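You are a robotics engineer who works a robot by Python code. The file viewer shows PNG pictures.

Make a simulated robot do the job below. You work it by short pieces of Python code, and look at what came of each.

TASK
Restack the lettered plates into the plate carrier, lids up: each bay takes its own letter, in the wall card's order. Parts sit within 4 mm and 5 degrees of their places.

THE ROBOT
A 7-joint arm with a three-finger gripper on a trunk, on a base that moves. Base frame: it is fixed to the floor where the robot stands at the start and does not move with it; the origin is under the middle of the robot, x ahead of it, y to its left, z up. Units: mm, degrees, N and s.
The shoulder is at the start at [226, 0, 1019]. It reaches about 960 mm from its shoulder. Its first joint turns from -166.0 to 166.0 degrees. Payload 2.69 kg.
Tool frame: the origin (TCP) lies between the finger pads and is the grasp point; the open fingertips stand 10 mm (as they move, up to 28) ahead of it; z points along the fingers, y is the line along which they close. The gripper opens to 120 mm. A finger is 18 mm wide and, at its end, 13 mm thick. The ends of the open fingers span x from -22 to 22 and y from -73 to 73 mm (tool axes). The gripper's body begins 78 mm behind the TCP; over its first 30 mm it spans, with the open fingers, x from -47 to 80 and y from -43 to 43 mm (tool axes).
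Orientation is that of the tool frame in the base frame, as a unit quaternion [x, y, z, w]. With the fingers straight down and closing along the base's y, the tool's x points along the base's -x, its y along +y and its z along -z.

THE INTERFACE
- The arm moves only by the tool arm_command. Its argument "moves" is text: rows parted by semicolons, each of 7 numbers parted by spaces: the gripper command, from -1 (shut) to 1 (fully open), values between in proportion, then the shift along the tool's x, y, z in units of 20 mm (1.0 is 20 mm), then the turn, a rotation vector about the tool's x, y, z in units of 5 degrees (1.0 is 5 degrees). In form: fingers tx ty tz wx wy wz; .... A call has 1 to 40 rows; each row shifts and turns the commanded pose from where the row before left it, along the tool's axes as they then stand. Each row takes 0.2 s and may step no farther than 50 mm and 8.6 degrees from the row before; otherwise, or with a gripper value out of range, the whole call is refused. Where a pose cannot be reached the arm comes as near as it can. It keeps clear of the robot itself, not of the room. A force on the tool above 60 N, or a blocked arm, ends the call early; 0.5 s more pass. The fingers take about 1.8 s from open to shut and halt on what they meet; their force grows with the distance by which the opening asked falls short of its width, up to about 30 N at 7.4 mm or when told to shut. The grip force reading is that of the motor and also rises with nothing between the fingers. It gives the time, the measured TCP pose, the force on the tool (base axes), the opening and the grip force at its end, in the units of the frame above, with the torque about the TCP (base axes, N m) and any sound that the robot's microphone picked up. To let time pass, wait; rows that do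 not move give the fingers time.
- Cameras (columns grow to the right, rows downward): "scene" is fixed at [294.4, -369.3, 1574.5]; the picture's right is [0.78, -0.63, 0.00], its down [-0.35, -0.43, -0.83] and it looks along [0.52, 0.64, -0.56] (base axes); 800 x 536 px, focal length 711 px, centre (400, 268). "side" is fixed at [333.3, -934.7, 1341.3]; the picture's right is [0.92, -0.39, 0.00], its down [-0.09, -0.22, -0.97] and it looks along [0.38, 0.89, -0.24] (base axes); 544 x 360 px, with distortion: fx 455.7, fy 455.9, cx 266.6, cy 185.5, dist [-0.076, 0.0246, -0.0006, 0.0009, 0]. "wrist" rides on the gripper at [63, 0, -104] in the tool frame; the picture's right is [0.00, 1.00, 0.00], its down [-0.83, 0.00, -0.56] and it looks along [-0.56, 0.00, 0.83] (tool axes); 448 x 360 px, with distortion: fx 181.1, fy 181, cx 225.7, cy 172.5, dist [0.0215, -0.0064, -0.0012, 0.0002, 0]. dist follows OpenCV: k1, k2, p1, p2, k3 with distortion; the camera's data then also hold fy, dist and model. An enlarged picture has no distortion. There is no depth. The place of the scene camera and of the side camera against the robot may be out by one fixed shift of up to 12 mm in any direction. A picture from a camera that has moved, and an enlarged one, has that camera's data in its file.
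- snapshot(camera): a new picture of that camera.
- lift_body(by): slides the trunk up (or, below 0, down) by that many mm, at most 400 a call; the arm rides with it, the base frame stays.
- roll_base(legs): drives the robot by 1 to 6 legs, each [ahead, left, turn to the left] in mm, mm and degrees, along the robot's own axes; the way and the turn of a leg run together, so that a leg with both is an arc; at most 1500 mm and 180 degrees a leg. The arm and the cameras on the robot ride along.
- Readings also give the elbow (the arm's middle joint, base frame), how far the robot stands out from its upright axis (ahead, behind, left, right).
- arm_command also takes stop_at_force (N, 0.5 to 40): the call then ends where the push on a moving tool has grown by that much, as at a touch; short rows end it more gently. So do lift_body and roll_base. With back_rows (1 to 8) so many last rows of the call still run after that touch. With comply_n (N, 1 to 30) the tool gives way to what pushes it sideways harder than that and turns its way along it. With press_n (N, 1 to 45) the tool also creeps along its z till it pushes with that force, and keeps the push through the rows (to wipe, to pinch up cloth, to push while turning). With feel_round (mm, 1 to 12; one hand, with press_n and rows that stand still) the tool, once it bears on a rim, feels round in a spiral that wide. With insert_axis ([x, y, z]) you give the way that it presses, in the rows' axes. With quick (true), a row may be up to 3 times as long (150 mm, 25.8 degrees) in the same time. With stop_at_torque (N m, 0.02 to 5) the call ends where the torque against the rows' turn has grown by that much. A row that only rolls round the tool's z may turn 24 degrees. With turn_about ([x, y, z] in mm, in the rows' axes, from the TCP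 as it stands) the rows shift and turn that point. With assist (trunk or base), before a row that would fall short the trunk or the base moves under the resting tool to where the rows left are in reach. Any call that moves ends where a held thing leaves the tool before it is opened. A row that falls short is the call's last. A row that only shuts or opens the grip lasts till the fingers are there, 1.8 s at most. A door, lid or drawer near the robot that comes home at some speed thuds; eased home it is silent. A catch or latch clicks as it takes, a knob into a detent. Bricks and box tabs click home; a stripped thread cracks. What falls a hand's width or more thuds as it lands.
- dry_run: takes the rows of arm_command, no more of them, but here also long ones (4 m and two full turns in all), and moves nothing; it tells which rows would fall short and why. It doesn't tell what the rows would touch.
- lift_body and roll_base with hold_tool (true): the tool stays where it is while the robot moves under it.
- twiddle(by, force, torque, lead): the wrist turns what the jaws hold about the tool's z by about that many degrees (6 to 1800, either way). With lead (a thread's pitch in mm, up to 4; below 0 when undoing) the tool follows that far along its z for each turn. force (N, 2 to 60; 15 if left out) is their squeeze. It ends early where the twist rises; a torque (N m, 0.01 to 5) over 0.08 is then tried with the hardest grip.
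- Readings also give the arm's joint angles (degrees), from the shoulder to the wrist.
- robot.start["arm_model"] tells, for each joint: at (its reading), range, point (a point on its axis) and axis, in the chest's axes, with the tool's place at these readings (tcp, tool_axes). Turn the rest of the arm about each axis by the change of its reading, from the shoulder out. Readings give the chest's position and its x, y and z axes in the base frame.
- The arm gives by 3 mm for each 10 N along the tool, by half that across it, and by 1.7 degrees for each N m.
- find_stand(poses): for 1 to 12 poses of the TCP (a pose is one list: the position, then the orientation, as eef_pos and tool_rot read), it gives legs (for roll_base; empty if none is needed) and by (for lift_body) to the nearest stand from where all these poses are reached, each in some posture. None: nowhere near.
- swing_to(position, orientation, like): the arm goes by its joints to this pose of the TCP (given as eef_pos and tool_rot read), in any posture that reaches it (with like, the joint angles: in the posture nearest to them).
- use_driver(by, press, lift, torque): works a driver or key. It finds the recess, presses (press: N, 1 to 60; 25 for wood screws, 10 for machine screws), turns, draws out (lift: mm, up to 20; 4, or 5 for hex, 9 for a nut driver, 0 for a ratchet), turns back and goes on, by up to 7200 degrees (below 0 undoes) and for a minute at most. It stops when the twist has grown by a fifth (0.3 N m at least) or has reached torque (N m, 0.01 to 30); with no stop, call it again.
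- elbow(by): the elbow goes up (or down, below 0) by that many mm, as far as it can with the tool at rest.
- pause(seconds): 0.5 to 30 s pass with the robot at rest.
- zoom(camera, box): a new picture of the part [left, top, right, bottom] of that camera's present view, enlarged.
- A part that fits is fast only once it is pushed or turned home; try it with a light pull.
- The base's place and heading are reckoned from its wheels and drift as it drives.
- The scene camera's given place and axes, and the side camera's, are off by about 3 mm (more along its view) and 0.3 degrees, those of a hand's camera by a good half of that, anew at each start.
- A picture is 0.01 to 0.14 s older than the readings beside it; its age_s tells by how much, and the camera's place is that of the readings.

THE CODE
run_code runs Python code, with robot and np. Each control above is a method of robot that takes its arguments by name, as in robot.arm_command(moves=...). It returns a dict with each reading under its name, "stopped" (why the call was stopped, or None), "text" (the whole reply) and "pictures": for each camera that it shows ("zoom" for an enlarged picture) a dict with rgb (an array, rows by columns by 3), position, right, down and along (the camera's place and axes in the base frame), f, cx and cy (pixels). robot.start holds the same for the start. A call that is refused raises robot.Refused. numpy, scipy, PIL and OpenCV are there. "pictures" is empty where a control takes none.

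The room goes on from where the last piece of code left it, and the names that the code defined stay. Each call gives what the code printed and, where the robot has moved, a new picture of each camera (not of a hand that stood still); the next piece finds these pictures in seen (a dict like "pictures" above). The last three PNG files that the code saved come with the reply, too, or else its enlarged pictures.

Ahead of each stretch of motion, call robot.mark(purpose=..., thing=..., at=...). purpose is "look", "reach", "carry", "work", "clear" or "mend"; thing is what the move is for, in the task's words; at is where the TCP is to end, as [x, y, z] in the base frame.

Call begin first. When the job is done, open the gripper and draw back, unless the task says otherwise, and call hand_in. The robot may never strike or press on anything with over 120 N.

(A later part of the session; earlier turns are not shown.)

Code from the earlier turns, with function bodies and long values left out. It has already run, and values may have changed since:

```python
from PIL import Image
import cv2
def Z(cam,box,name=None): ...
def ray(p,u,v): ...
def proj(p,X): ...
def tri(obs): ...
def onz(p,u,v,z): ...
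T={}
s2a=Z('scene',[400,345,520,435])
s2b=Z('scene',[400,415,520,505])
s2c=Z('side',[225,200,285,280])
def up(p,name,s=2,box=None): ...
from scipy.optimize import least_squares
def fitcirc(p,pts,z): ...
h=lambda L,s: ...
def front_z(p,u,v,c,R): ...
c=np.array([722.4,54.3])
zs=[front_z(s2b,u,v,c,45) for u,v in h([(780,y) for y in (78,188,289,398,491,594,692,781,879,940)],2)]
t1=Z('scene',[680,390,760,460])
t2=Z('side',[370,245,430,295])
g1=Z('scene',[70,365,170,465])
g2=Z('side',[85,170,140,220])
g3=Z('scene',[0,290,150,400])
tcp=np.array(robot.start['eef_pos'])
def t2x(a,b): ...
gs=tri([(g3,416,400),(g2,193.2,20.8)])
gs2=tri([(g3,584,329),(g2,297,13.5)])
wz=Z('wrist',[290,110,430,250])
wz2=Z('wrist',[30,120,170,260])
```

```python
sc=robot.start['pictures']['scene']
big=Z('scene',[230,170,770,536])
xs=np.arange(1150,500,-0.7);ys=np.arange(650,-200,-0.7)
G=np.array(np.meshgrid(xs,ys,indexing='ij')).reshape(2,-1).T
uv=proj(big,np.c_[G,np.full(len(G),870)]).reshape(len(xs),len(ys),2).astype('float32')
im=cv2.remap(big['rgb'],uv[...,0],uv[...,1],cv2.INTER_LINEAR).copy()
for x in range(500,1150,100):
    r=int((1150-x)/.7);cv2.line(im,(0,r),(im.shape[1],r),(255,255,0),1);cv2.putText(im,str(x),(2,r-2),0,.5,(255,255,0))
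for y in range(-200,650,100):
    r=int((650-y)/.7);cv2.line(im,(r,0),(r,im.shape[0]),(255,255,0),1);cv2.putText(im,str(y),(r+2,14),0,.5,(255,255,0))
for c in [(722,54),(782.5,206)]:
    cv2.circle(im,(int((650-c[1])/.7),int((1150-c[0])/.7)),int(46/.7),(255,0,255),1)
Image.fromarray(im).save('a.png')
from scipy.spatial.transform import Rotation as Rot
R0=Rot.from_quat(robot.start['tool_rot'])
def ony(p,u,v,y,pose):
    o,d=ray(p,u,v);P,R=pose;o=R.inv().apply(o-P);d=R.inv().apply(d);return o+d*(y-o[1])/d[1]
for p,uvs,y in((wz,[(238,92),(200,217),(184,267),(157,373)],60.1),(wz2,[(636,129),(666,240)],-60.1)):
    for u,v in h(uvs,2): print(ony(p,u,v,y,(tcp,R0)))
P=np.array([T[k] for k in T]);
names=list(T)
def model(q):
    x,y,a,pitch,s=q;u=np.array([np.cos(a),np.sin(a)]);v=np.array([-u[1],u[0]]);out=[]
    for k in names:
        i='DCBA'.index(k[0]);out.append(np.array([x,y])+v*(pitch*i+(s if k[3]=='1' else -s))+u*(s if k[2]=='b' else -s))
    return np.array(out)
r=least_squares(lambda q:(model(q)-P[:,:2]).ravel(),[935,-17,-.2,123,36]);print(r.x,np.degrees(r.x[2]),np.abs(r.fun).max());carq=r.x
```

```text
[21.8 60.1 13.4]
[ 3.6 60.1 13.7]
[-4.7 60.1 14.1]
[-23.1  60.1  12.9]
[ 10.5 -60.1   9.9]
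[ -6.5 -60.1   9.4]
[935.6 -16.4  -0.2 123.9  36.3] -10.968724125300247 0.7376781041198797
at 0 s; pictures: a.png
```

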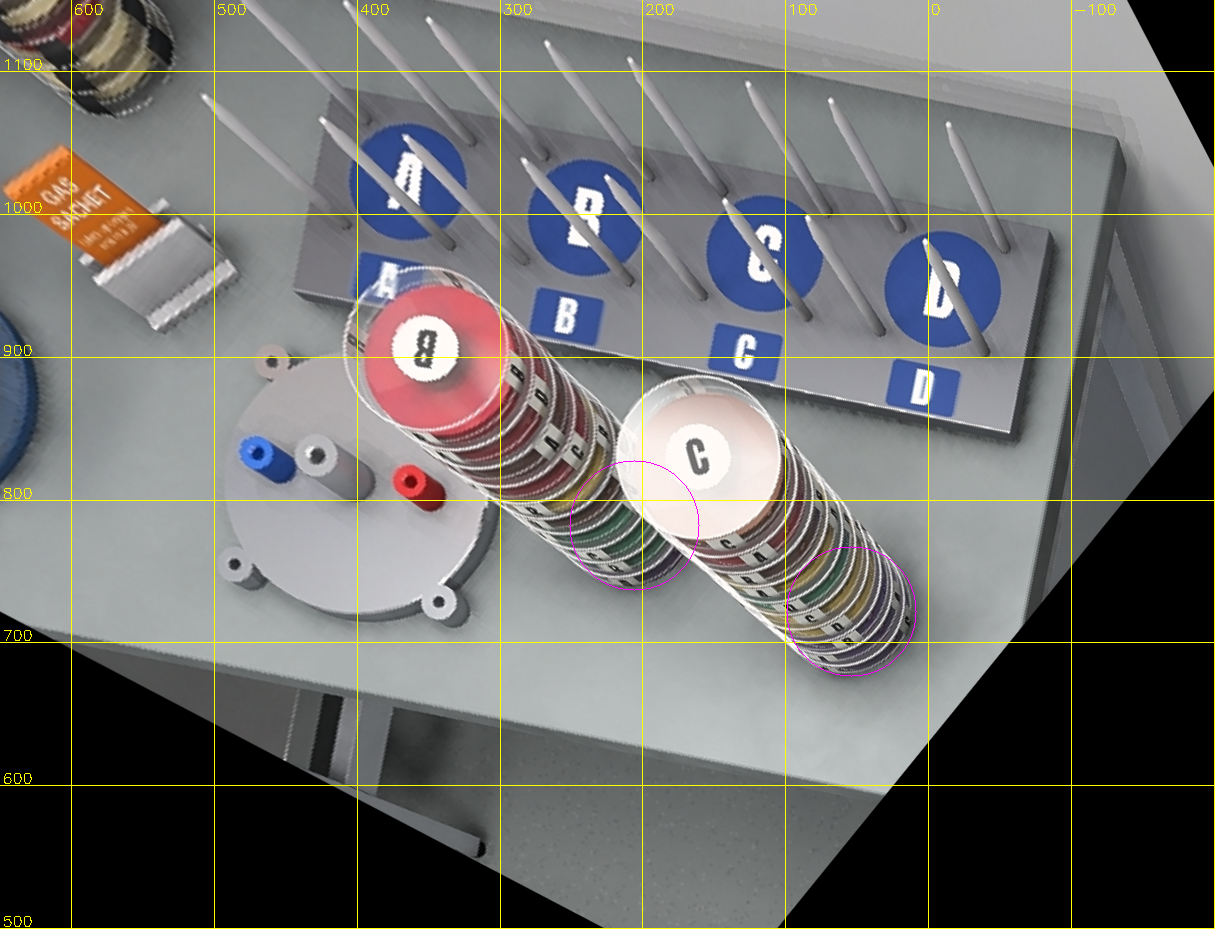

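```python
am=robot.start['arm_model']
q0=np.array(am['at']);rng=np.array(am['range']);pts=np.array(am['point']);axs=np.array(am['axis']);axs/=np.linalg.norm(axs,axis=1)[:,None]
def fk(q):
    R=np.eye(3);t=np.zeros(3);el=None
    for i in range(7):
        Ri=Rot.from_rotvec(axs[i]*np.radians(q[i]-q0[i])).as_matrix()
        t=t+R@(pts[i]-Ri@pts[i]);R=R@Ri
        if i==3: el=R@pts[3]+t
    return R@np.array(am['tcp'])+t,R@np.array(am['tool_axes']).T,el
ang=carq[2];U=np.array([np.cos(ang),np.sin(ang),0]);V=np.array([-U[1],U[0],0])
def Rdown(yaw):  # yaw (deg) from the start orientation
    return Rot.from_euler('z',yaw,degrees=True)*Rot.from_quat([0,1,0,0])
def ik(P,R,base,qs):
    Rb=Rot.from_euler('z',base[2],degrees=True);ch=np.array([base[0],base[1],1018])+Rb.apply([130,0,0])
    Pl=Rb.inv().apply(P-ch);Rl=(Rb.inv()*R).as_matrix()
    def f(q):
        p,Rm,_=fk(q);return np.r_[p-Pl,200*Rot.from_matrix(Rm@Rl.T).as_rotvec(),0.01*(q-qs)]
    r=least_squares(f,np.clip(qs,rng[:,0]+2.1,rng[:,1]-2.1),bounds=(rng[:,0]+2,rng[:,1]-2));return r.x,np.linalg.norm(r.fun[:6]),Rb.apply(fk(r.x)[2])+ch
SH=np.array([-2,6.5,10.5])
bayc={k:np.r_[carq[:2],0]+V*carq[3]*i for i,k in enumerate('DCBA')}
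locs={'S1':np.array([782.5,206,0]),'S2':np.array([722,54,0]),**bayc}
for base in [(190,200,-11),(200,120,0)]:
  for yaw in(-101,79):
    print(base,yaw);q=q0.copy()
    for k in ['S1','B','A','D','S2']:
        for z in (1040,884):
            P=locs[k]-SH;P[2]=z
            q,e,el=ik(P,Rdown(yaw),base,q);print(' ',k,z,q.round(0),round(e,1),el.round(0))
poses=[[*(locs[k]-SH)[:2],z,*Rdown(-101).as_quat()] for k in ['S1','A','D','S2'] for z in (1040,884)]
print(robot.find_stand(poses=[[float(x) for x in p] for p in poses])['text'])
```

```text
(190, 200, -11) -101
  S1 1040 [ -77.  103.   57.  114. -118. -113.   43.] 0.0 [ 586.  459. 1120.]
  S1 884 [ -80.   91.   73.  127. -101. -103.   42.] 0.0 [ 574.  481. 1035.]
  B 1040 [ -55.  107.   72.   71. -101. -112.   69.] 0.0 [ 686.  367. 1133.]
  B 884 [ -60.   94.   80.   84.  -93. -101.   65.] 0.0 [ 679.  402. 1051.]
  A 1040 [ -57.  108.   75.   55.  -96. -112.   89.] 0.0 [ 677.  378. 1135.]
  A 884 [ -64.   94.   80.   70.  -91. -101.   83.] 0.0 [ 661.  420. 1052.]
  D 1040 [ -33.  110.   75.   77. -107. -108.   41.] 0.0 [ 738.  252. 1152.]
  D 884 [-37.  99.  84.  90. -99. -96.  37.] 0.0 [ 750.  283. 1075.]
  S2 1040 [ -58.  109.   56.  121. -125. -107.   16.] 0.0 [ 664.  383. 1153.]
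  S2 884 [ -60.   98.   75.  135. -107.  -95.   14.] 0.0 [ 673.  403. 1077.]
(190, 200, -11) 79
  S1 1040 [ -87.  122.   67.  114. -129.  -95. -125.] 0.0 [ 518.  438. 1221.]
  S1 884 [ -85.  113.   84.  127. -112.  -81. -131.] 0.0 [ 541.  464. 1162.]
  B 1040 [ -57.  117.   86.   71. -115. -102. -108.] 0.0 [ 663.  360. 1185.]
  B 884 [ -60.  107.   93.   84. -107.  -88. -113.] 0.0 [ 668.  395. 1119.]
  A 1040 [ -58.  115.   89.   55. -110. -105.  -89.] 0.0 [ 663.  371. 1171.]
  A 884 [ -64.  104.   94.   70. -105.  -91.  -96.] 0.0 [ 654.  414. 1104.]
  D 1040 [ -35.  121.   88.   77. -120.  -99. -134.] 0.0 [ 711.  250. 1205.]
  D 884 [ -37.  111.   96.   90. -111.  -84. -140.] 0.0 [ 734.  275. 1142.]
  S2 1040 [ -65.  119.   60.  121. -130.  -98. -157.] 0.0 [ 621.  387. 1206.]
  S2 884 [ -63.  110.   79.  135. -112.  -84. -162.] 0.0 [ 650.  401. 1146.]
(200, 120, 0) -101
  S1 1040 [ -72.  103.   56.  115. -118. -113.   48.] 0.0 [ 564.  440. 1119.]
  S1 884 [ -76.   91.   73.  128. -101. -103.   47.] 0.0 [ 549.  461. 1034.]
  B 1040 [ -49.  107.   71.   73. -102. -112.   71.] 0.0 [ 680.  355. 1133.]
  B 884 [ -53.   94.   80.   87.  -94. -101.   67.] 0.0 [ 671.  388. 1051.]
  A 1040 [ -50.  108.   75.   55.  -97. -112.   92.] 0.0 [ 675.  359. 1136.]
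  A 884 [ -56.   95.   80.   71.  -91. -101.   86.] 0.0 [ 657.  399. 1053.]
  D 1040 [ -29.  111.   74.   83. -110. -107.   42.] 0.0 [ 736.  254. 1158.]
  D 884 [ -33.  100.   84.   95. -100.  -95.   37.] 0.0 [ 747.  282. 1083.]
  S2 1040 [ -55.  109.   53.  125. -127. -106.   20.] 0.0 [ 644.  378. 1153.]
  S2 884 [ -57.   98.   73.  139. -108.  -95.   17.] 0.0 [ 652.  400. 1077.]
(200, 120, 0) 79
  S1 1040 [ -83.  122.   66.  115. -129.  -95. -120.] 0.0 [ 497.  412. 1221.]
  S1 884 [ -81.  113.   83.  128. -112.  -81. -126.] 0.0 [ 517.  440. 1163.]
  B 1040 [ -51.  118.   85.   73. -116. -102. -105.] 0.0 [ 657.  345. 1188.]
  B 884 [ -54.  107.   93.   86. -107.  -88. -110.] 0.0 [ 660.  379. 1122.]
  A 1040 [ -51.  115.   89.   55. -111. -105.  -86.] 0.0 [ 662.  351. 1172.]
  A 884 [ -57.  105.   94.   71. -105.  -91.  -93.] 0.0 [ 651.  393. 1106.]
  D 1040 [ -31.  122.   86.   83. -121.  -97. -134.] 0.0 [ 708.  249. 1211.]
  D 884 [ -33.  112.   95.   95. -111.  -83. -139.] 0.0 [ 731.  272. 1149.]
  S2 1040 [ -62.  117.   56.  125. -131.  -99. -154.] 0.0 [ 605.  380. 1199.]
  S2 884 [ -60.  108.   77.  139. -112.  -85. -159.] 0.0 [ 630.  396. 1139.]
legs: [[300.0, 225.0, 0.0]]
by: 0.0
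at 0 s; pictures: scene, wrist, side
```

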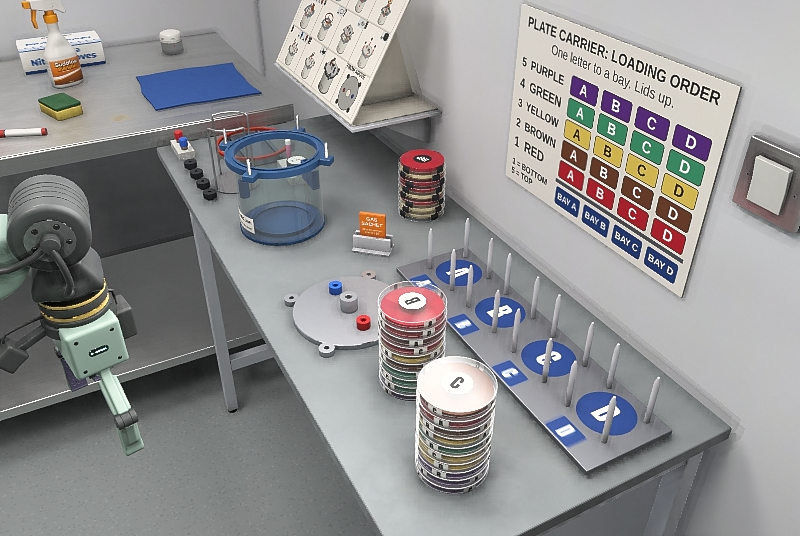

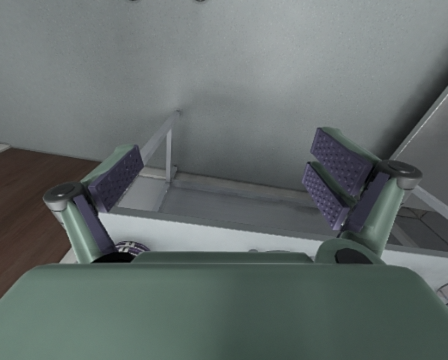

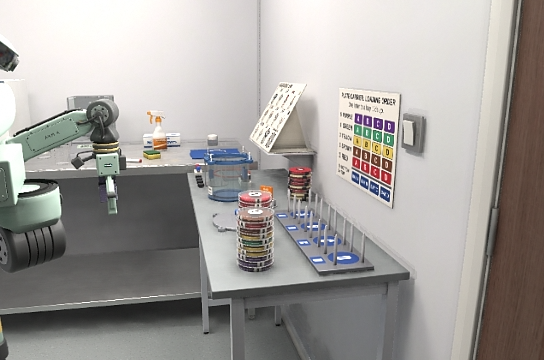

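```python
def pose(k,z,yaw=-101): return [float(x) for x in [*(locs[k]-SH)[:2],z,*Rdown(yaw).as_quat()]]
for ks in (['A'],['D'],['S2'],['S1'],['A','D'],['A','S2']):
    for zz in ([1030],[884]):
        r=robot.find_stand(poses=[pose(k,z) for k in ks for z in zz]);print(ks,zz,r['text'].replace('\n',' ')[:80])
```

```text
['A'] [1030] legs: [[300.0, 150.0, 0.0]] by: 0.0
['A'] [884] legs: [[300.0, 75.0, 0.0]] by: 0.0
['D'] [1030] legs: [[225.0, 0.0, 0.0]] by: 0.0
['D'] [884] legs: [[150.0, 0.0, 0.0]] by: 0.0
['S2'] [1030] legs: [] by: 0.0
['S2'] [884] legs: [] by: 0.0
['S1'] [1030] legs: [[75.0, 0.0, 0.0]] by: 0.0
['S1'] [884] legs: [[75.0, 0.0, 0.0]] by: 0.0
['A', 'D'] [1030] legs: [[300.0, 150.0, 0.0]] by: 0.0
['A', 'D'] [884] legs: [[300.0, 75.0, 0.0]] by: 0.0
['A', 'S2'] [1030] legs: [[300.0, 150.0, 0.0]] by: 0.0
['A', 'S2'] [884] legs: [[225.0, 225.0, 0.0]] by: 0.0
at 0 s; pictures: scene, wrist, side
```

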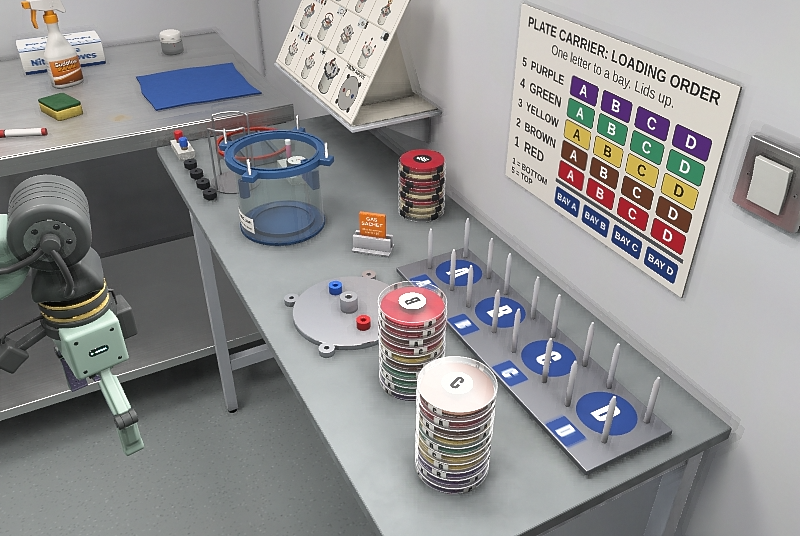

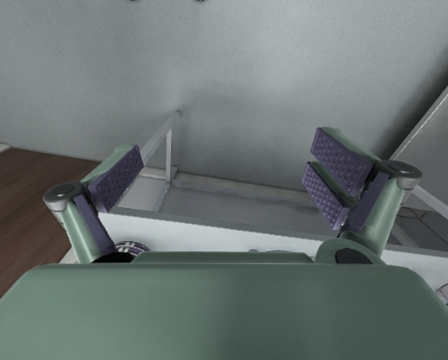

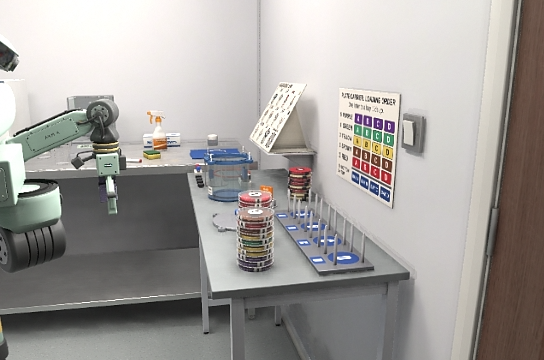

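```python
def rows_for(P0,R0,wps):
    out=[];P=np.array(P0,float);R=R0
    for g,Pn,Rn in wps:
        d=R.inv().apply(np.array(Pn)-P)/20;w=np.degrees((R.inv()*Rn).as_rotvec())/5
        out.append(' '.join('%.4f'%x for x in [g,*d,*w]));P=np.array(Pn,float);R=Rn
    return '; '.join(out)
for base in [(200,150,0),(240,220,0),(220,280,0)]:
    wps=[]
    for k,z in [('S1',1045),('A',1000),('A',884),('A',1010),('S1',1045),('D',1010),('D',884),('D',1010),('S2',1045),('S2',884)]:
        P=locs[k]-SH-[base[0],base[1],0];P[2]=z;wps.append((1,P,Rdown(-101)))
    print(base,robot.dry_run(moves=rows_for(tcp,R0,wps))['text'])
```

```text
(200, 150, 0) every row is in reach
(240, 220, 0) every row is in reach
(220, 280, 0) every row is in reach
at 0 s; pictures: scene, wrist, side
```

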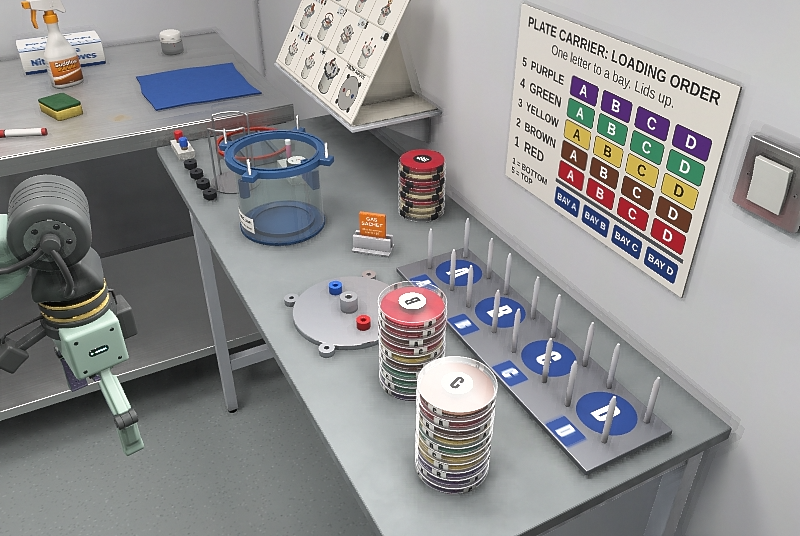

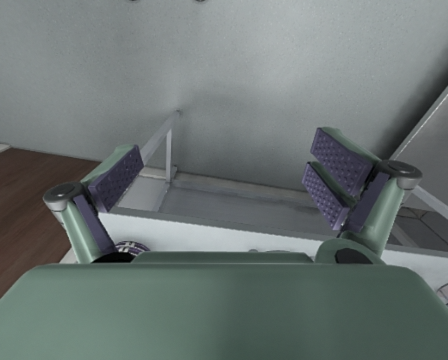

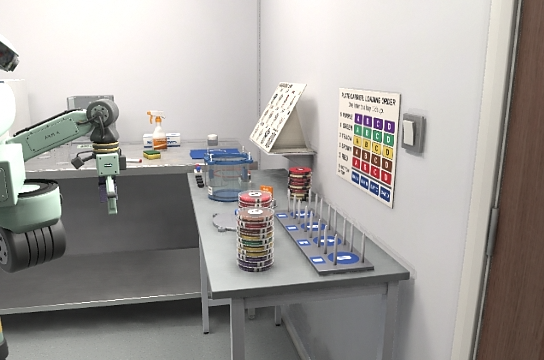

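```python
robot.mark(purpose='reach',thing='red B plate',at=[627,452,1000])
r=robot.roll_base(legs=[[228,190,0]]);print(r['text']);last=r
```

```text
clock: 2.4
eef_pos: [629.0, 456.3, 998.9]
tool_rot: [0.0, 1.0, 0.0, 0.001]
wrist_force: [0.0, -0.1, -0.3]
ft_torque: [-0.01, 0.03, -0.03]
gripper_width: 120.2
finger_force: 0.0
joint angles: [-119.2, 97.3, 55.1, 127.3, -118.7, -112.0, -16.1]
elbow: [305.8, 521.0, 1084.6]
trunk travel left (down, up): [-596.0, 18.0]
robot x, y, heading: [231.3, 194.8, 0.1]
stands out: [449.0, 306.0, 394.0, 306.0]
chest position: [353.3, 194.0, 1018.1]
chest axes: [[1.0, 0.0005, -0.0002], [-0.0005, 1.0, -0.0002], [0.0002, 0.0002, 1.0]]
at 2 s; pictures: scene, wrist, side
```

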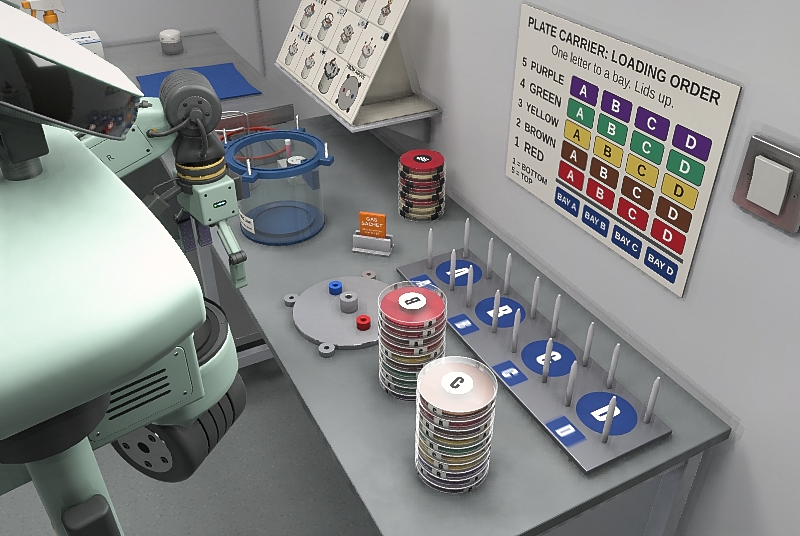

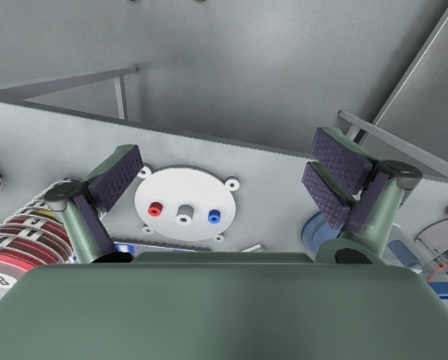

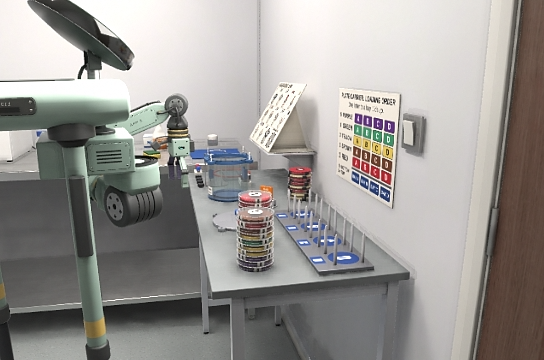

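```python
def Zat(cam,X,wmm,name=None,s=1):
    p=robot.start['pictures'][cam];uv=proj(p,X)[0];dist=(np.array(X)-p['position'])@p['along'];hw=wmm/2*p['f']/dist;hh=hw*0.67
    H,W=p['rgb'].shape[:2];hw=min(hw,W/2);hh=min(hh,H/2)
    u=np.clip(uv[0],hw,W-hw);v=np.clip(uv[1],hh,H-hh)
    q=Z(cam,[int(round(u-hw)),int(round(v-hh)),int(round(u+hw)),int(round(v+hh))])
    if name: up(q,name,s)
    return q
tcp1=np.array(last['eef_pos'])
g1=Zat('scene',tcp1+SH+[0,-50,50],220,'a.png',2);g2=Zat('side',tcp1+SH+[0,-50,50],260,'b.png',2)
```

```text
at 2 s; pictures: a.png, b.png
```

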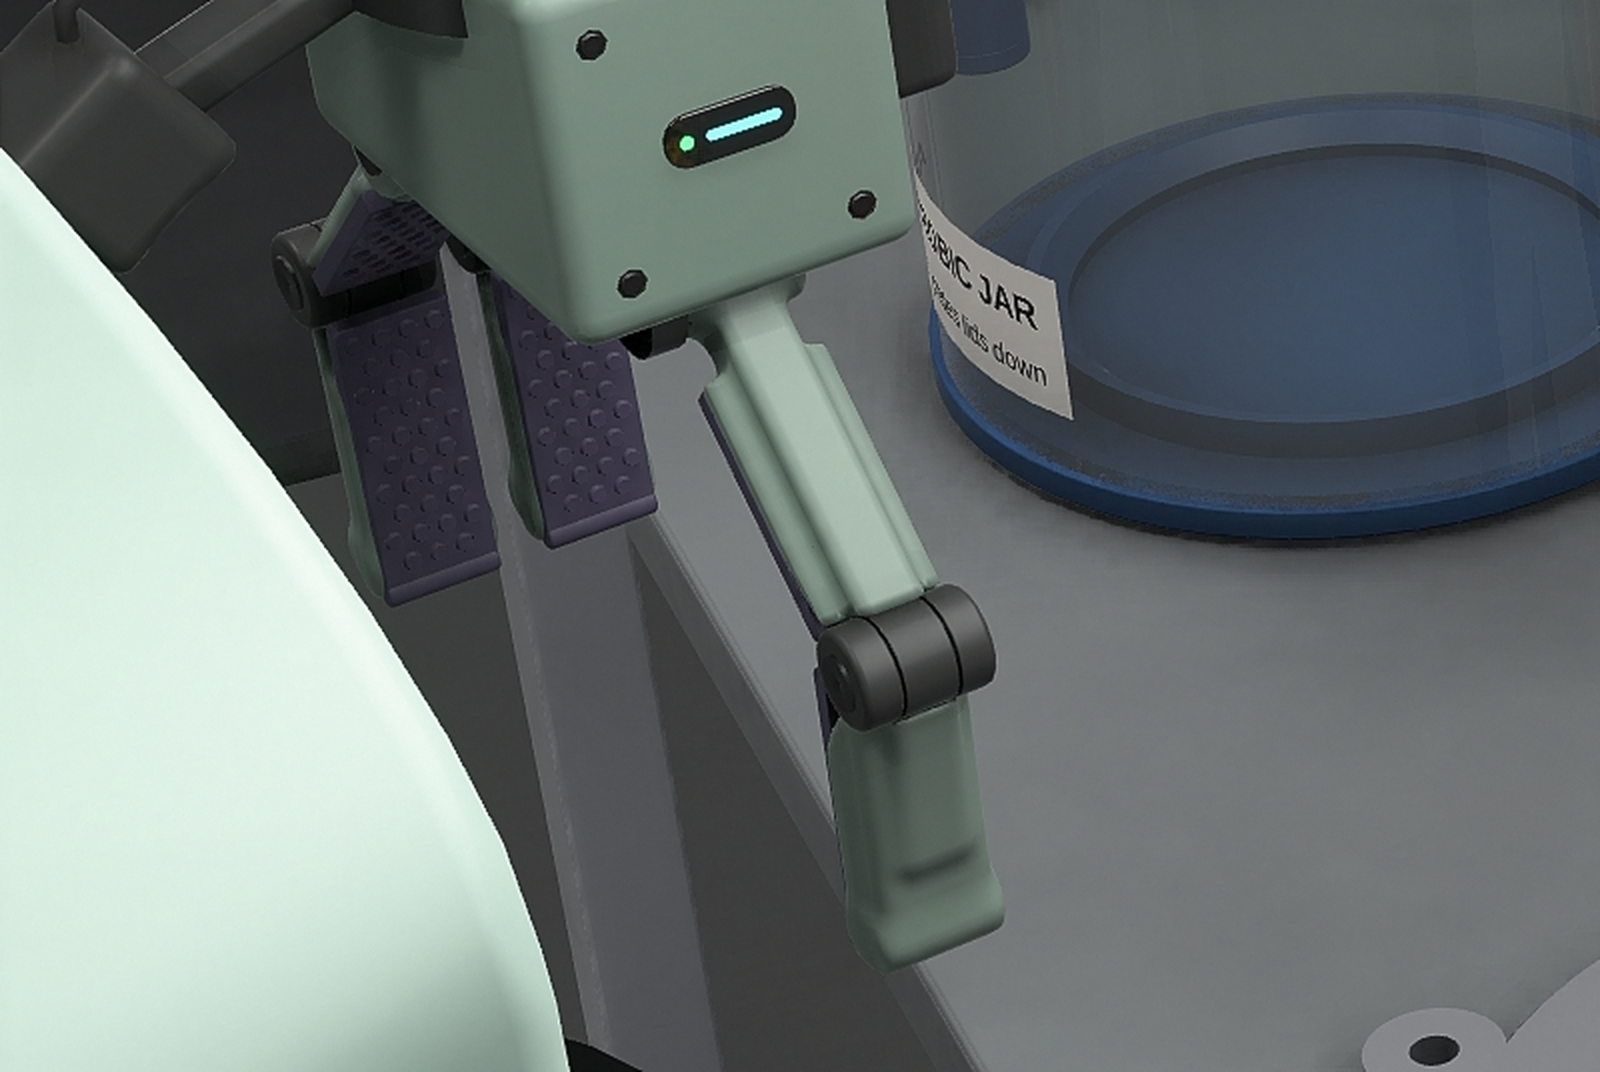

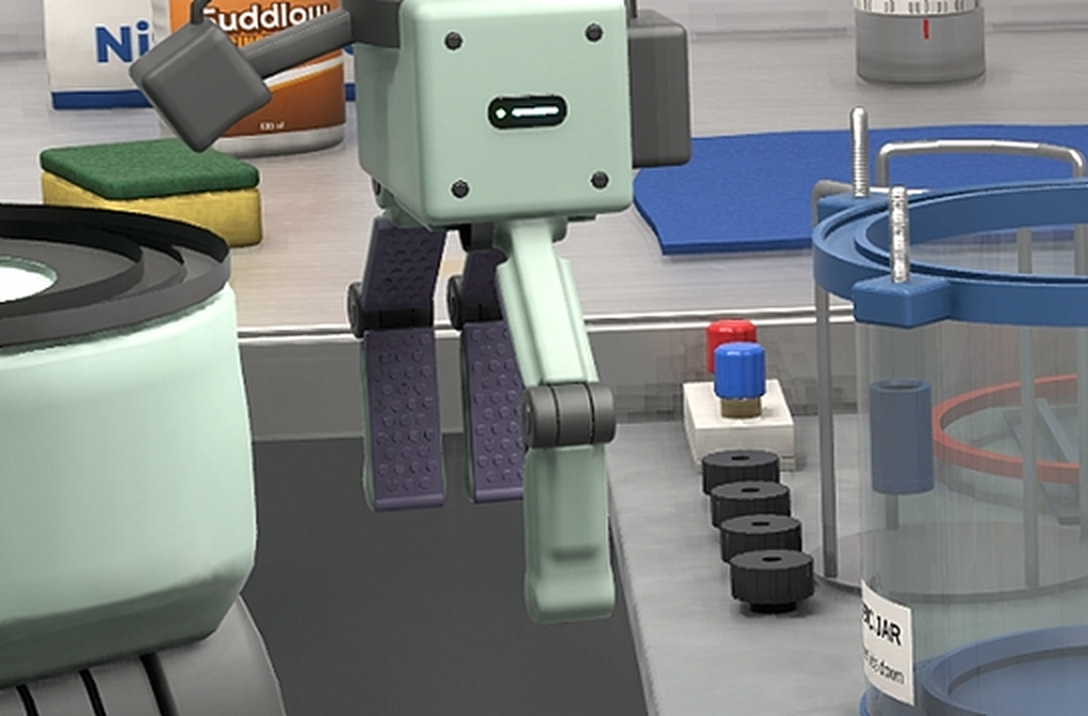

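```python
tcp=tcp1
for n,a,b in[('sLL',(632,283),(460,188)),('sLR',(862,204),(599,180)),('sUL',(591,45),(453,40)),('pad1o',(392,606),(377,510)),('pad1i',(500,567),(443,505)),('pad2i',(552,548),(477,502)),('tipL',(885,973),(540,622)),('tipR',(1003,923),(612,614))]:
    print(n,t2x(a,b))
def state(r): return np.array(r['eef_pos'],float),Rot.from_quat(r['tool_rot'])
def gw(w): return float(np.clip(w/60.-1,-1,1))
def rounded(pts,rad):
    # polyline with rounded corners, densely sampled
    pts=[np.array(p,float) for p in pts];out=[pts[0]]
    for i in range(1,len(pts)-1):
        a,b,c=pts[i-1:i+2];ri=rad[i-1] if np.ndim(rad) else rad
        if np.ndim(ri)==0: ri=(ri,ri)
        la,lc=np.linalg.norm(a-b),np.linalg.norm(c-b)
        p0=b+(a-b)/la*min(ri[0],la*(1 if i==1 else .5));p1=b+(c-b)/lc*min(ri[1],lc*(1 if i==len(pts)-2 else .5))
        for t in np.linspace(0,1,25): out.append((1-t)**2*p0+2*t*(1-t)*b+t*t*p1)
    out.append(pts[-1]);return np.array(out)
def sample(path,vmax=42,acc=12,v0=6,v1=4):
    s=np.r_[0,np.cumsum(np.linalg.norm(np.diff(path,axis=0),axis=1))];L=s[-1]
    ss=np.linspace(0,L,400);v=np.minimum(vmax,np.minimum(np.sqrt(v0**2+2*acc*ss),np.sqrt(v1**2+2*acc*(L-ss))))
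    t=np.r_[0,np.cumsum(np.diff(ss)/((v[1:]+v[:-1])/2))];n=int(np.ceil(t[-1]))
    sk=np.interp(np.linspace(0,t[-1],n+1)[1:],t,ss)
    return np.array([np.interp(sk,s,path[:,j]) for j in range(3)]).T,sk/L
YAW=np.degrees(ang)-90;RW=Rdown(YAW)
```

```text
sLL (array([-18.8, -39.7, 104.5]), [0.7, 0.7])
sLR (array([ 15.3, -39.6, 104.2]), [0.9, 0.9])
sUL (array([-18.7, -39.6, 140.3]), [0.7, 0.7])
pad1o (array([-23.1,  64. ,   3. ]), [0.9, 0.9])
pad1i (array([-5.7, 64. ,  2.8]), [1.1, 1.1])
pad2i (array([ 3.1, 64.3,  2.7]), [0.9, 0.9])
tipL (array([-10.2, -66.6,   2.1]), [0.6, 0.6])
tipR (array([  7.7, -67.3,   2.7]), [1.0, 1.0])
at 2 s; pictures: none, as the robot has not moved
```

```python
SH=np.array([-1.5,3.5,12.])
P,R=state(last)
tgt=np.array([782.5,206,0])-SH;tgt[2]=1032
path=rounded([P,P+[15,-30,55],[tgt[0],tgt[1],1058],tgt],[(40,80),(60,20)])
ps,fr=sample(path,vmax=26,acc=10)
n=len(ps);f=np.clip(np.arange(1,n+1)/(n-1),0,1);f=0.75*f+0.25*(3*f**2-2*f**3)
wps=[(gw(120-16*min(1,(i+1)/(n*.7))),ps[i],Rdown(YAW*f[i])) for i in range(n)]
print(n,np.abs(np.diff(np.r_[0,f])*YAW).max())
mv=rows_for(P,R,wps);print(robot.dry_run(moves=mv)['text'])
robot.mark(purpose='reach',thing='red B plate',at=[float(x) for x in tgt])
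last=robot.arm_command(moves=mv);print(last['text'],tgt,RW.as_quat().round(4).tolist())
```

```text
15 8.095160097509499
every row is in reach
clock: 5.7
eef_pos: [785.7, 204.4, 1031.8]
tool_rot: [0.772, 0.636, -0.002, 0.0]
wrist_force: [-1.1, -0.5, 0.9]
ft_torque: [0.05, 0.0, 0.02]
gripper_width: 104.0
finger_force: 0.1
joint angles: [-70.3, 111.5, 58.8, 121.2, -125.5, -102.9, 40.0]
elbow: [593.3, 495.5, 1168.3]
joints allow a turn about the tool's z of: [140.0, -20.0]
trunk travel left (down, up): [-596.0, 18.0]
robot x, y, heading: [231.7, 195.2, 0.1]
stands out: [633.0, 306.0, 368.0, 306.0]
chest position: [353.6, 194.2, 1018.2]
chest axes: [[1.0, 0.0005, -0.0001], [-0.0005, 1.0, 0.0], [0.0001, 0.0, 1.0]] [ 784.   202.5 1032. ] [0.7715, 0.6363, 0.0, 0.0]
at 6 s; pictures: scene, wrist, side
```

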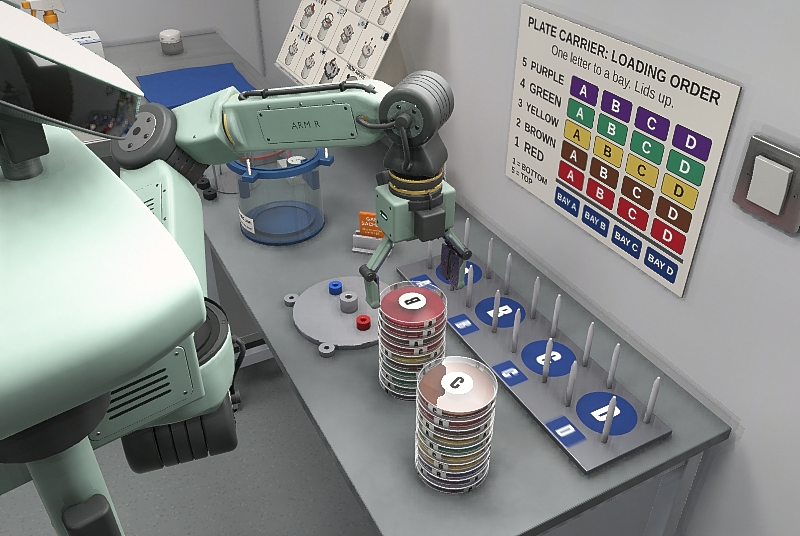

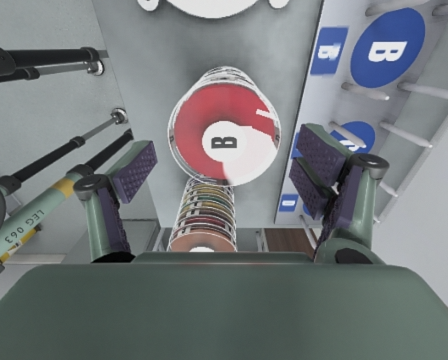

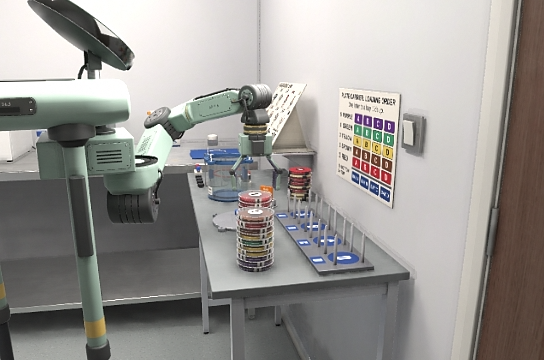

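```python
tcp,R=state(last)
g1=Zat('scene',tcp+SH+[0,0,-10],210,'a.png',2);g2=Zat('side',tcp+SH+[0,0,0],240,'b.png',2)
wz=Z('wrist',[110,60,340,240]);up(wz,'c.png',3)
```

```text
at 6 s; pictures: a.png, b.png, c.png
```

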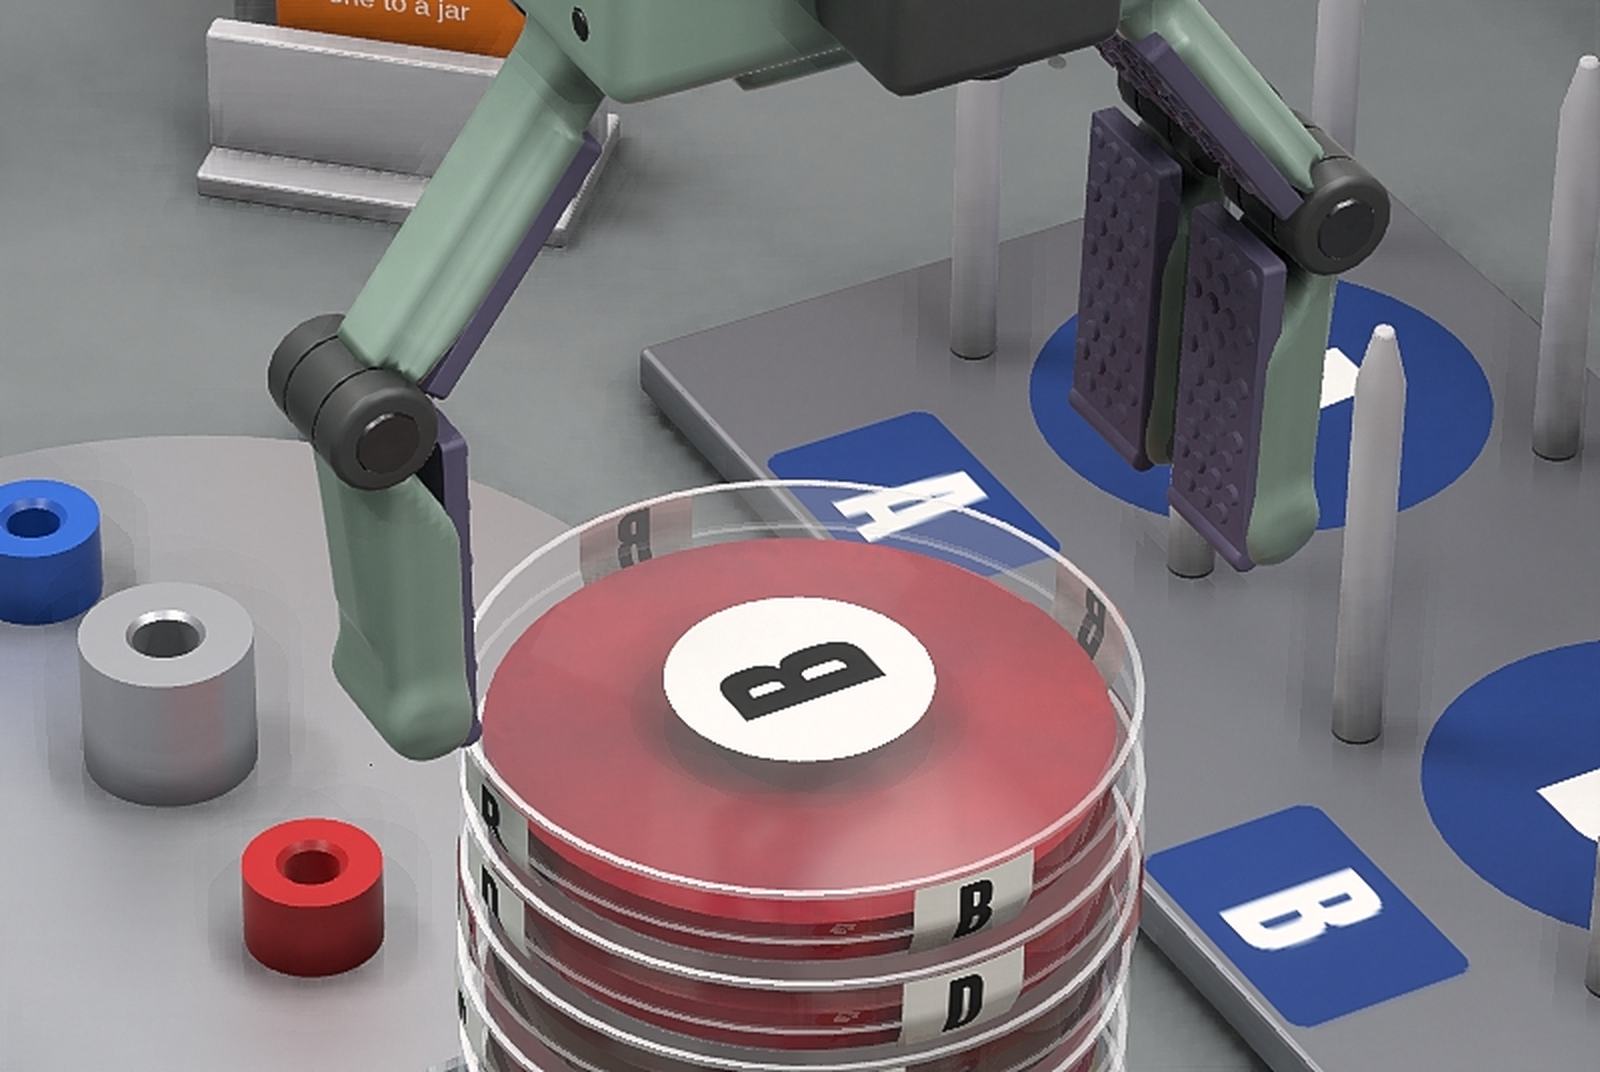

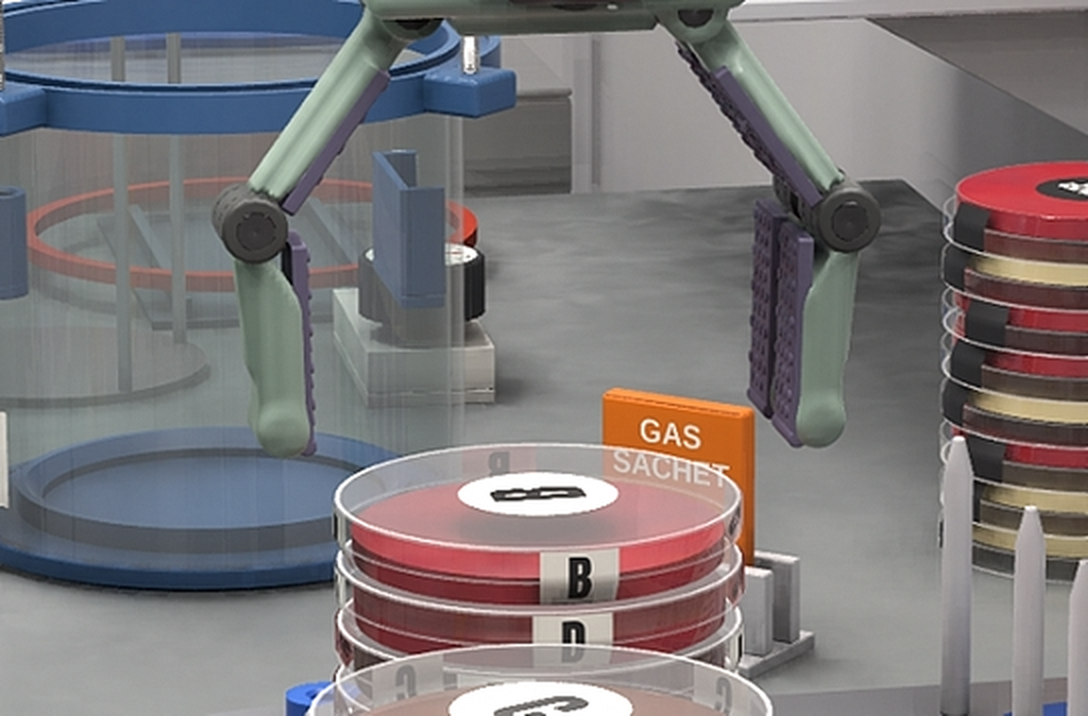

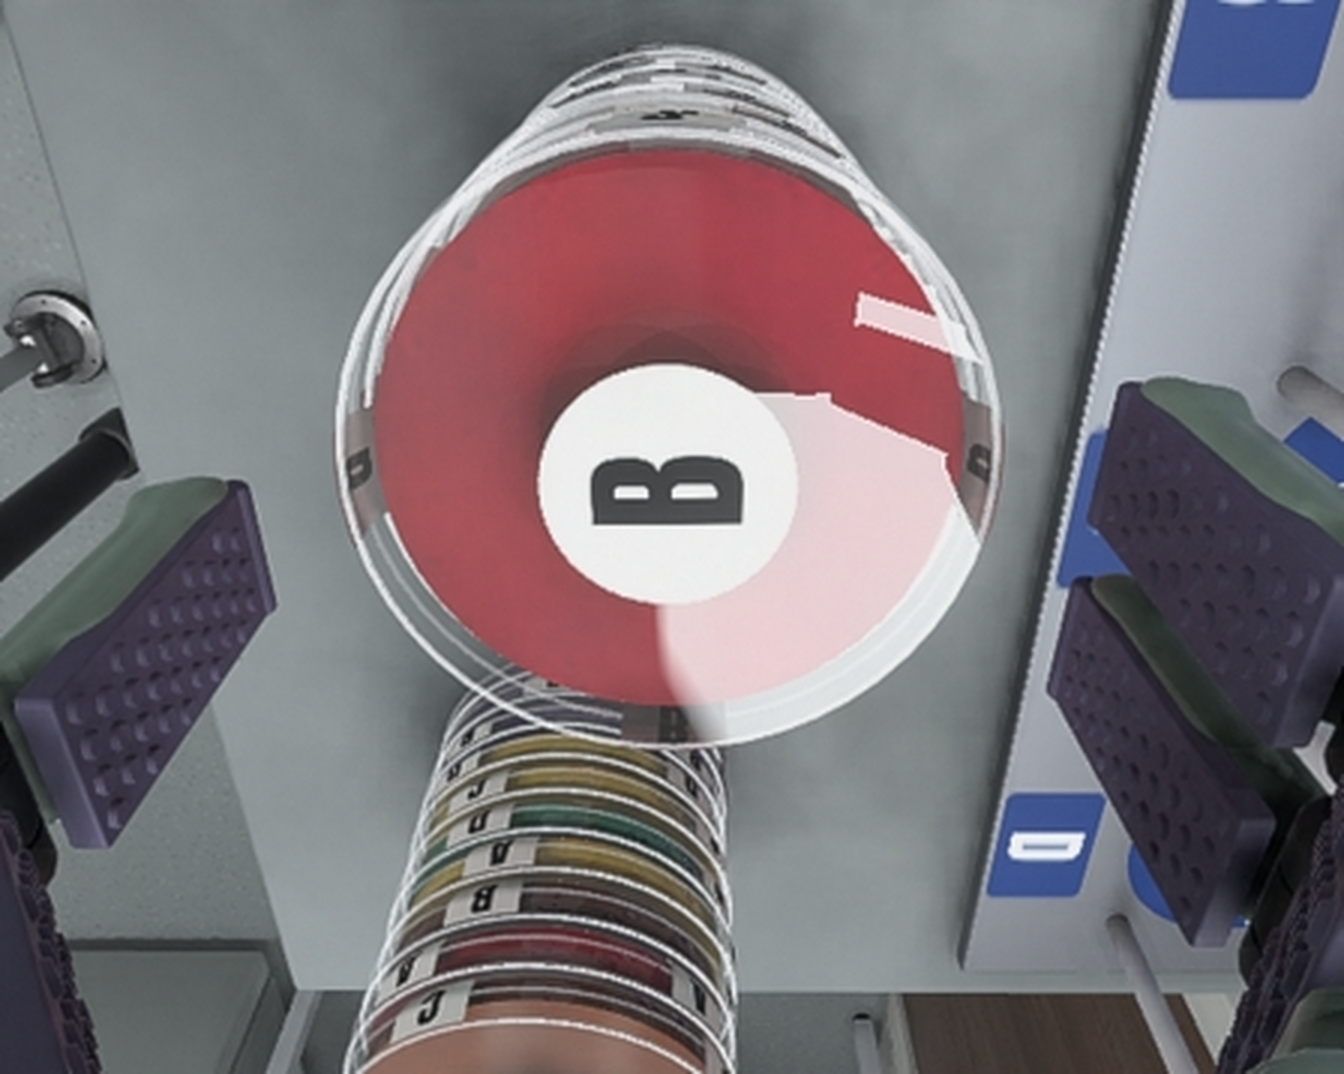

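```python
def tt(a,b):
    (u,v),(u2,v2)=h([a,b],2);X,e=tri([(g1,u,v),(g2,u2,v2)]);return X,R.inv().apply(X-tcp),e
for n,a,b in[('knL',(389,444),(257,230)),('knR',(1345,229),(852,223)),('padR(-22,52)',(1244,571),(797,446)),('padR(22,52)',(1071,405),(750,397)),('padL(-9,-52)',(474,743),(311,455)),('label',(800,679),(538,494))]:
    print(n,*tt(a,b))
print(fitcirc(g1,h([(465,690),(1145,690),(790,481),(800,897),(580,527),(1060,562),(528,819),(1033,851)],2),1011.8))
print(fitcirc(g2,h([(335,497),(742,494),(540,445),(540,550)],2),1011.8))
for uvs,y in(([(1125,384),(1089,522),(1075,579),(1048,692)],52.),([(245,483),(274,607)],-52.)):
    for u,v in h(uvs,3): print(ony(wz,u,v,y,(tcp,R)))
for z in (997,1000,1003):
    c,e=fitcirc(wz,h([(335,440),(1002,440),(668,749),(668,137),(480,690),(900,660)],3),z);c2,e2=fitcirc(wz,h([(538,482),(798,482),(668,363),(668,604)],3),z)
    print(z,c,e,c2,R.inv().apply(np.r_[c2[:2],z]-tcp))
print(fitcirc(g1,h([(663,679),(936,679),(800,597),(800,762)],2),1011.8))
print(R.inv().apply(wz['position']-tcp))
```

```text
knL [ 716.5  206.7 1078.5] [-11.1 -68.5 -46.4] [0.3, 0.3]
knR [ 842.4  169.3 1077. ] [-23.7  62.3 -45.3] [0.5, 0.5]
padR(-22,52) [ 830.6  172.2 1026.5] [-23.   50.3   5.2] [0.4, 0.4]
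padR(22,52) [ 837.9  214.8 1027.3] [20.2 49.2  4.3] [0.5, 0.5]
padL(-9,-52) [ 728.3  206.5 1026.7] [ -8.9 -56.8   5.3] [0.5, 0.5]
label [ 781.7  205.2 1012.5] [ 0.1 -4.  19.3] [0.6, 0.6]
(array([782.6, 205.4,  45.9]), np.float64(1.2181438582402748))
(array([781.3, 205.2,  45.7]), np.float64(0.18743382028231537))
[21.7 52.  18. ]
[ 3.5 52.  18.8]
[-4.9 52.  18.9]
[-23.1  52.   18.9]
[ 11.2 -52.   12.6]
[ -5.8 -52.   12.5]
997 [783.8 204.7  46.1] 0.5574787006108579 [783.7 204.9  18.4] [ 0.2 -1.9 34.8]
1000 [784.1 206.   45.1] 0.5454985000959383 [784.  206.2  18. ] [ 1.6 -1.9 31.8]
1003 [784.4 207.4  44.1] 0.5335182994551957 [784.3 207.6  17.6] [ 2.9 -1.9 28.8]
(array([783.1, 206.3,  18.3]), np.float64(0.09384957268706984))
[  63.4   -0.9 -105. ]
at 6 s; pictures: none, as the robot has not moved
```

```python
def brief(r):
    print('t',r['clock'],'P',r['eef_pos'],'rot',(np.degrees((Rot.from_quat(r['tool_rot'])*RW.inv()).as_rotvec())).round(2).tolist(),'F',r['wrist_force'],'T',r['ft_torque'],'w',r['gripper_width'],'ff',r['finger_force'],'el',r['elbow'],'stop',r['stopped'])
    for l in r['text'].split('\n'):
        if any(k in l.lower() for k in('sound','short','thud','click','stopp','left the','slip')): print('  !',l)
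def go(pts,w,rad=30,vmax=40,acc=12,v0=6,v1=4,tail=(),head=(),**kw):
    global last
    P,R=state(last)
    ps,fr=sample(rounded([P]+list(pts),rad),vmax,acc,v0,v1)
    wps=[(gw(x),P,R) for x in head]+[(gw(w),p,RW) for p in ps]+[(gw(x),ps[-1],RW) for x in tail]
    last=robot.arm_command(moves=rows_for(P,R,wps),**kw);brief(last);return last
tgt=np.array([785.4,205.7,1011.5])
robot.mark(purpose='reach',thing='red B plate',at=tgt.tolist())
go([tgt],104,vmax=10)
if np.linalg.norm(np.array(last['eef_pos'])-tgt)<1.5:
    last=robot.arm_command(moves='%.4f 0 0 0 0 0 0; %.4f 0 0 0 0 0 0'%(gw(87),gw(87)));brief(last)
tcp,R=state(last)
g1=Zat('scene',tcp+SH+[0,0,-10],180,'a.png',2);g2=Zat('side',tcp+SH+[0,0,0],200,'b.png',2)
```

```text
t 6.7 P [783.1, 203.9, 1012.2] rot [0.22, -0.27, 0.01] F [0.4, -0.6, -0.2] T [-0.02, 0.0, -0.01] w 104.0 ff 0.2 el [592.7, 494.6, 1158.5] stop None
at 7 s; pictures: scene, wrist, side, a.png, b.png
```

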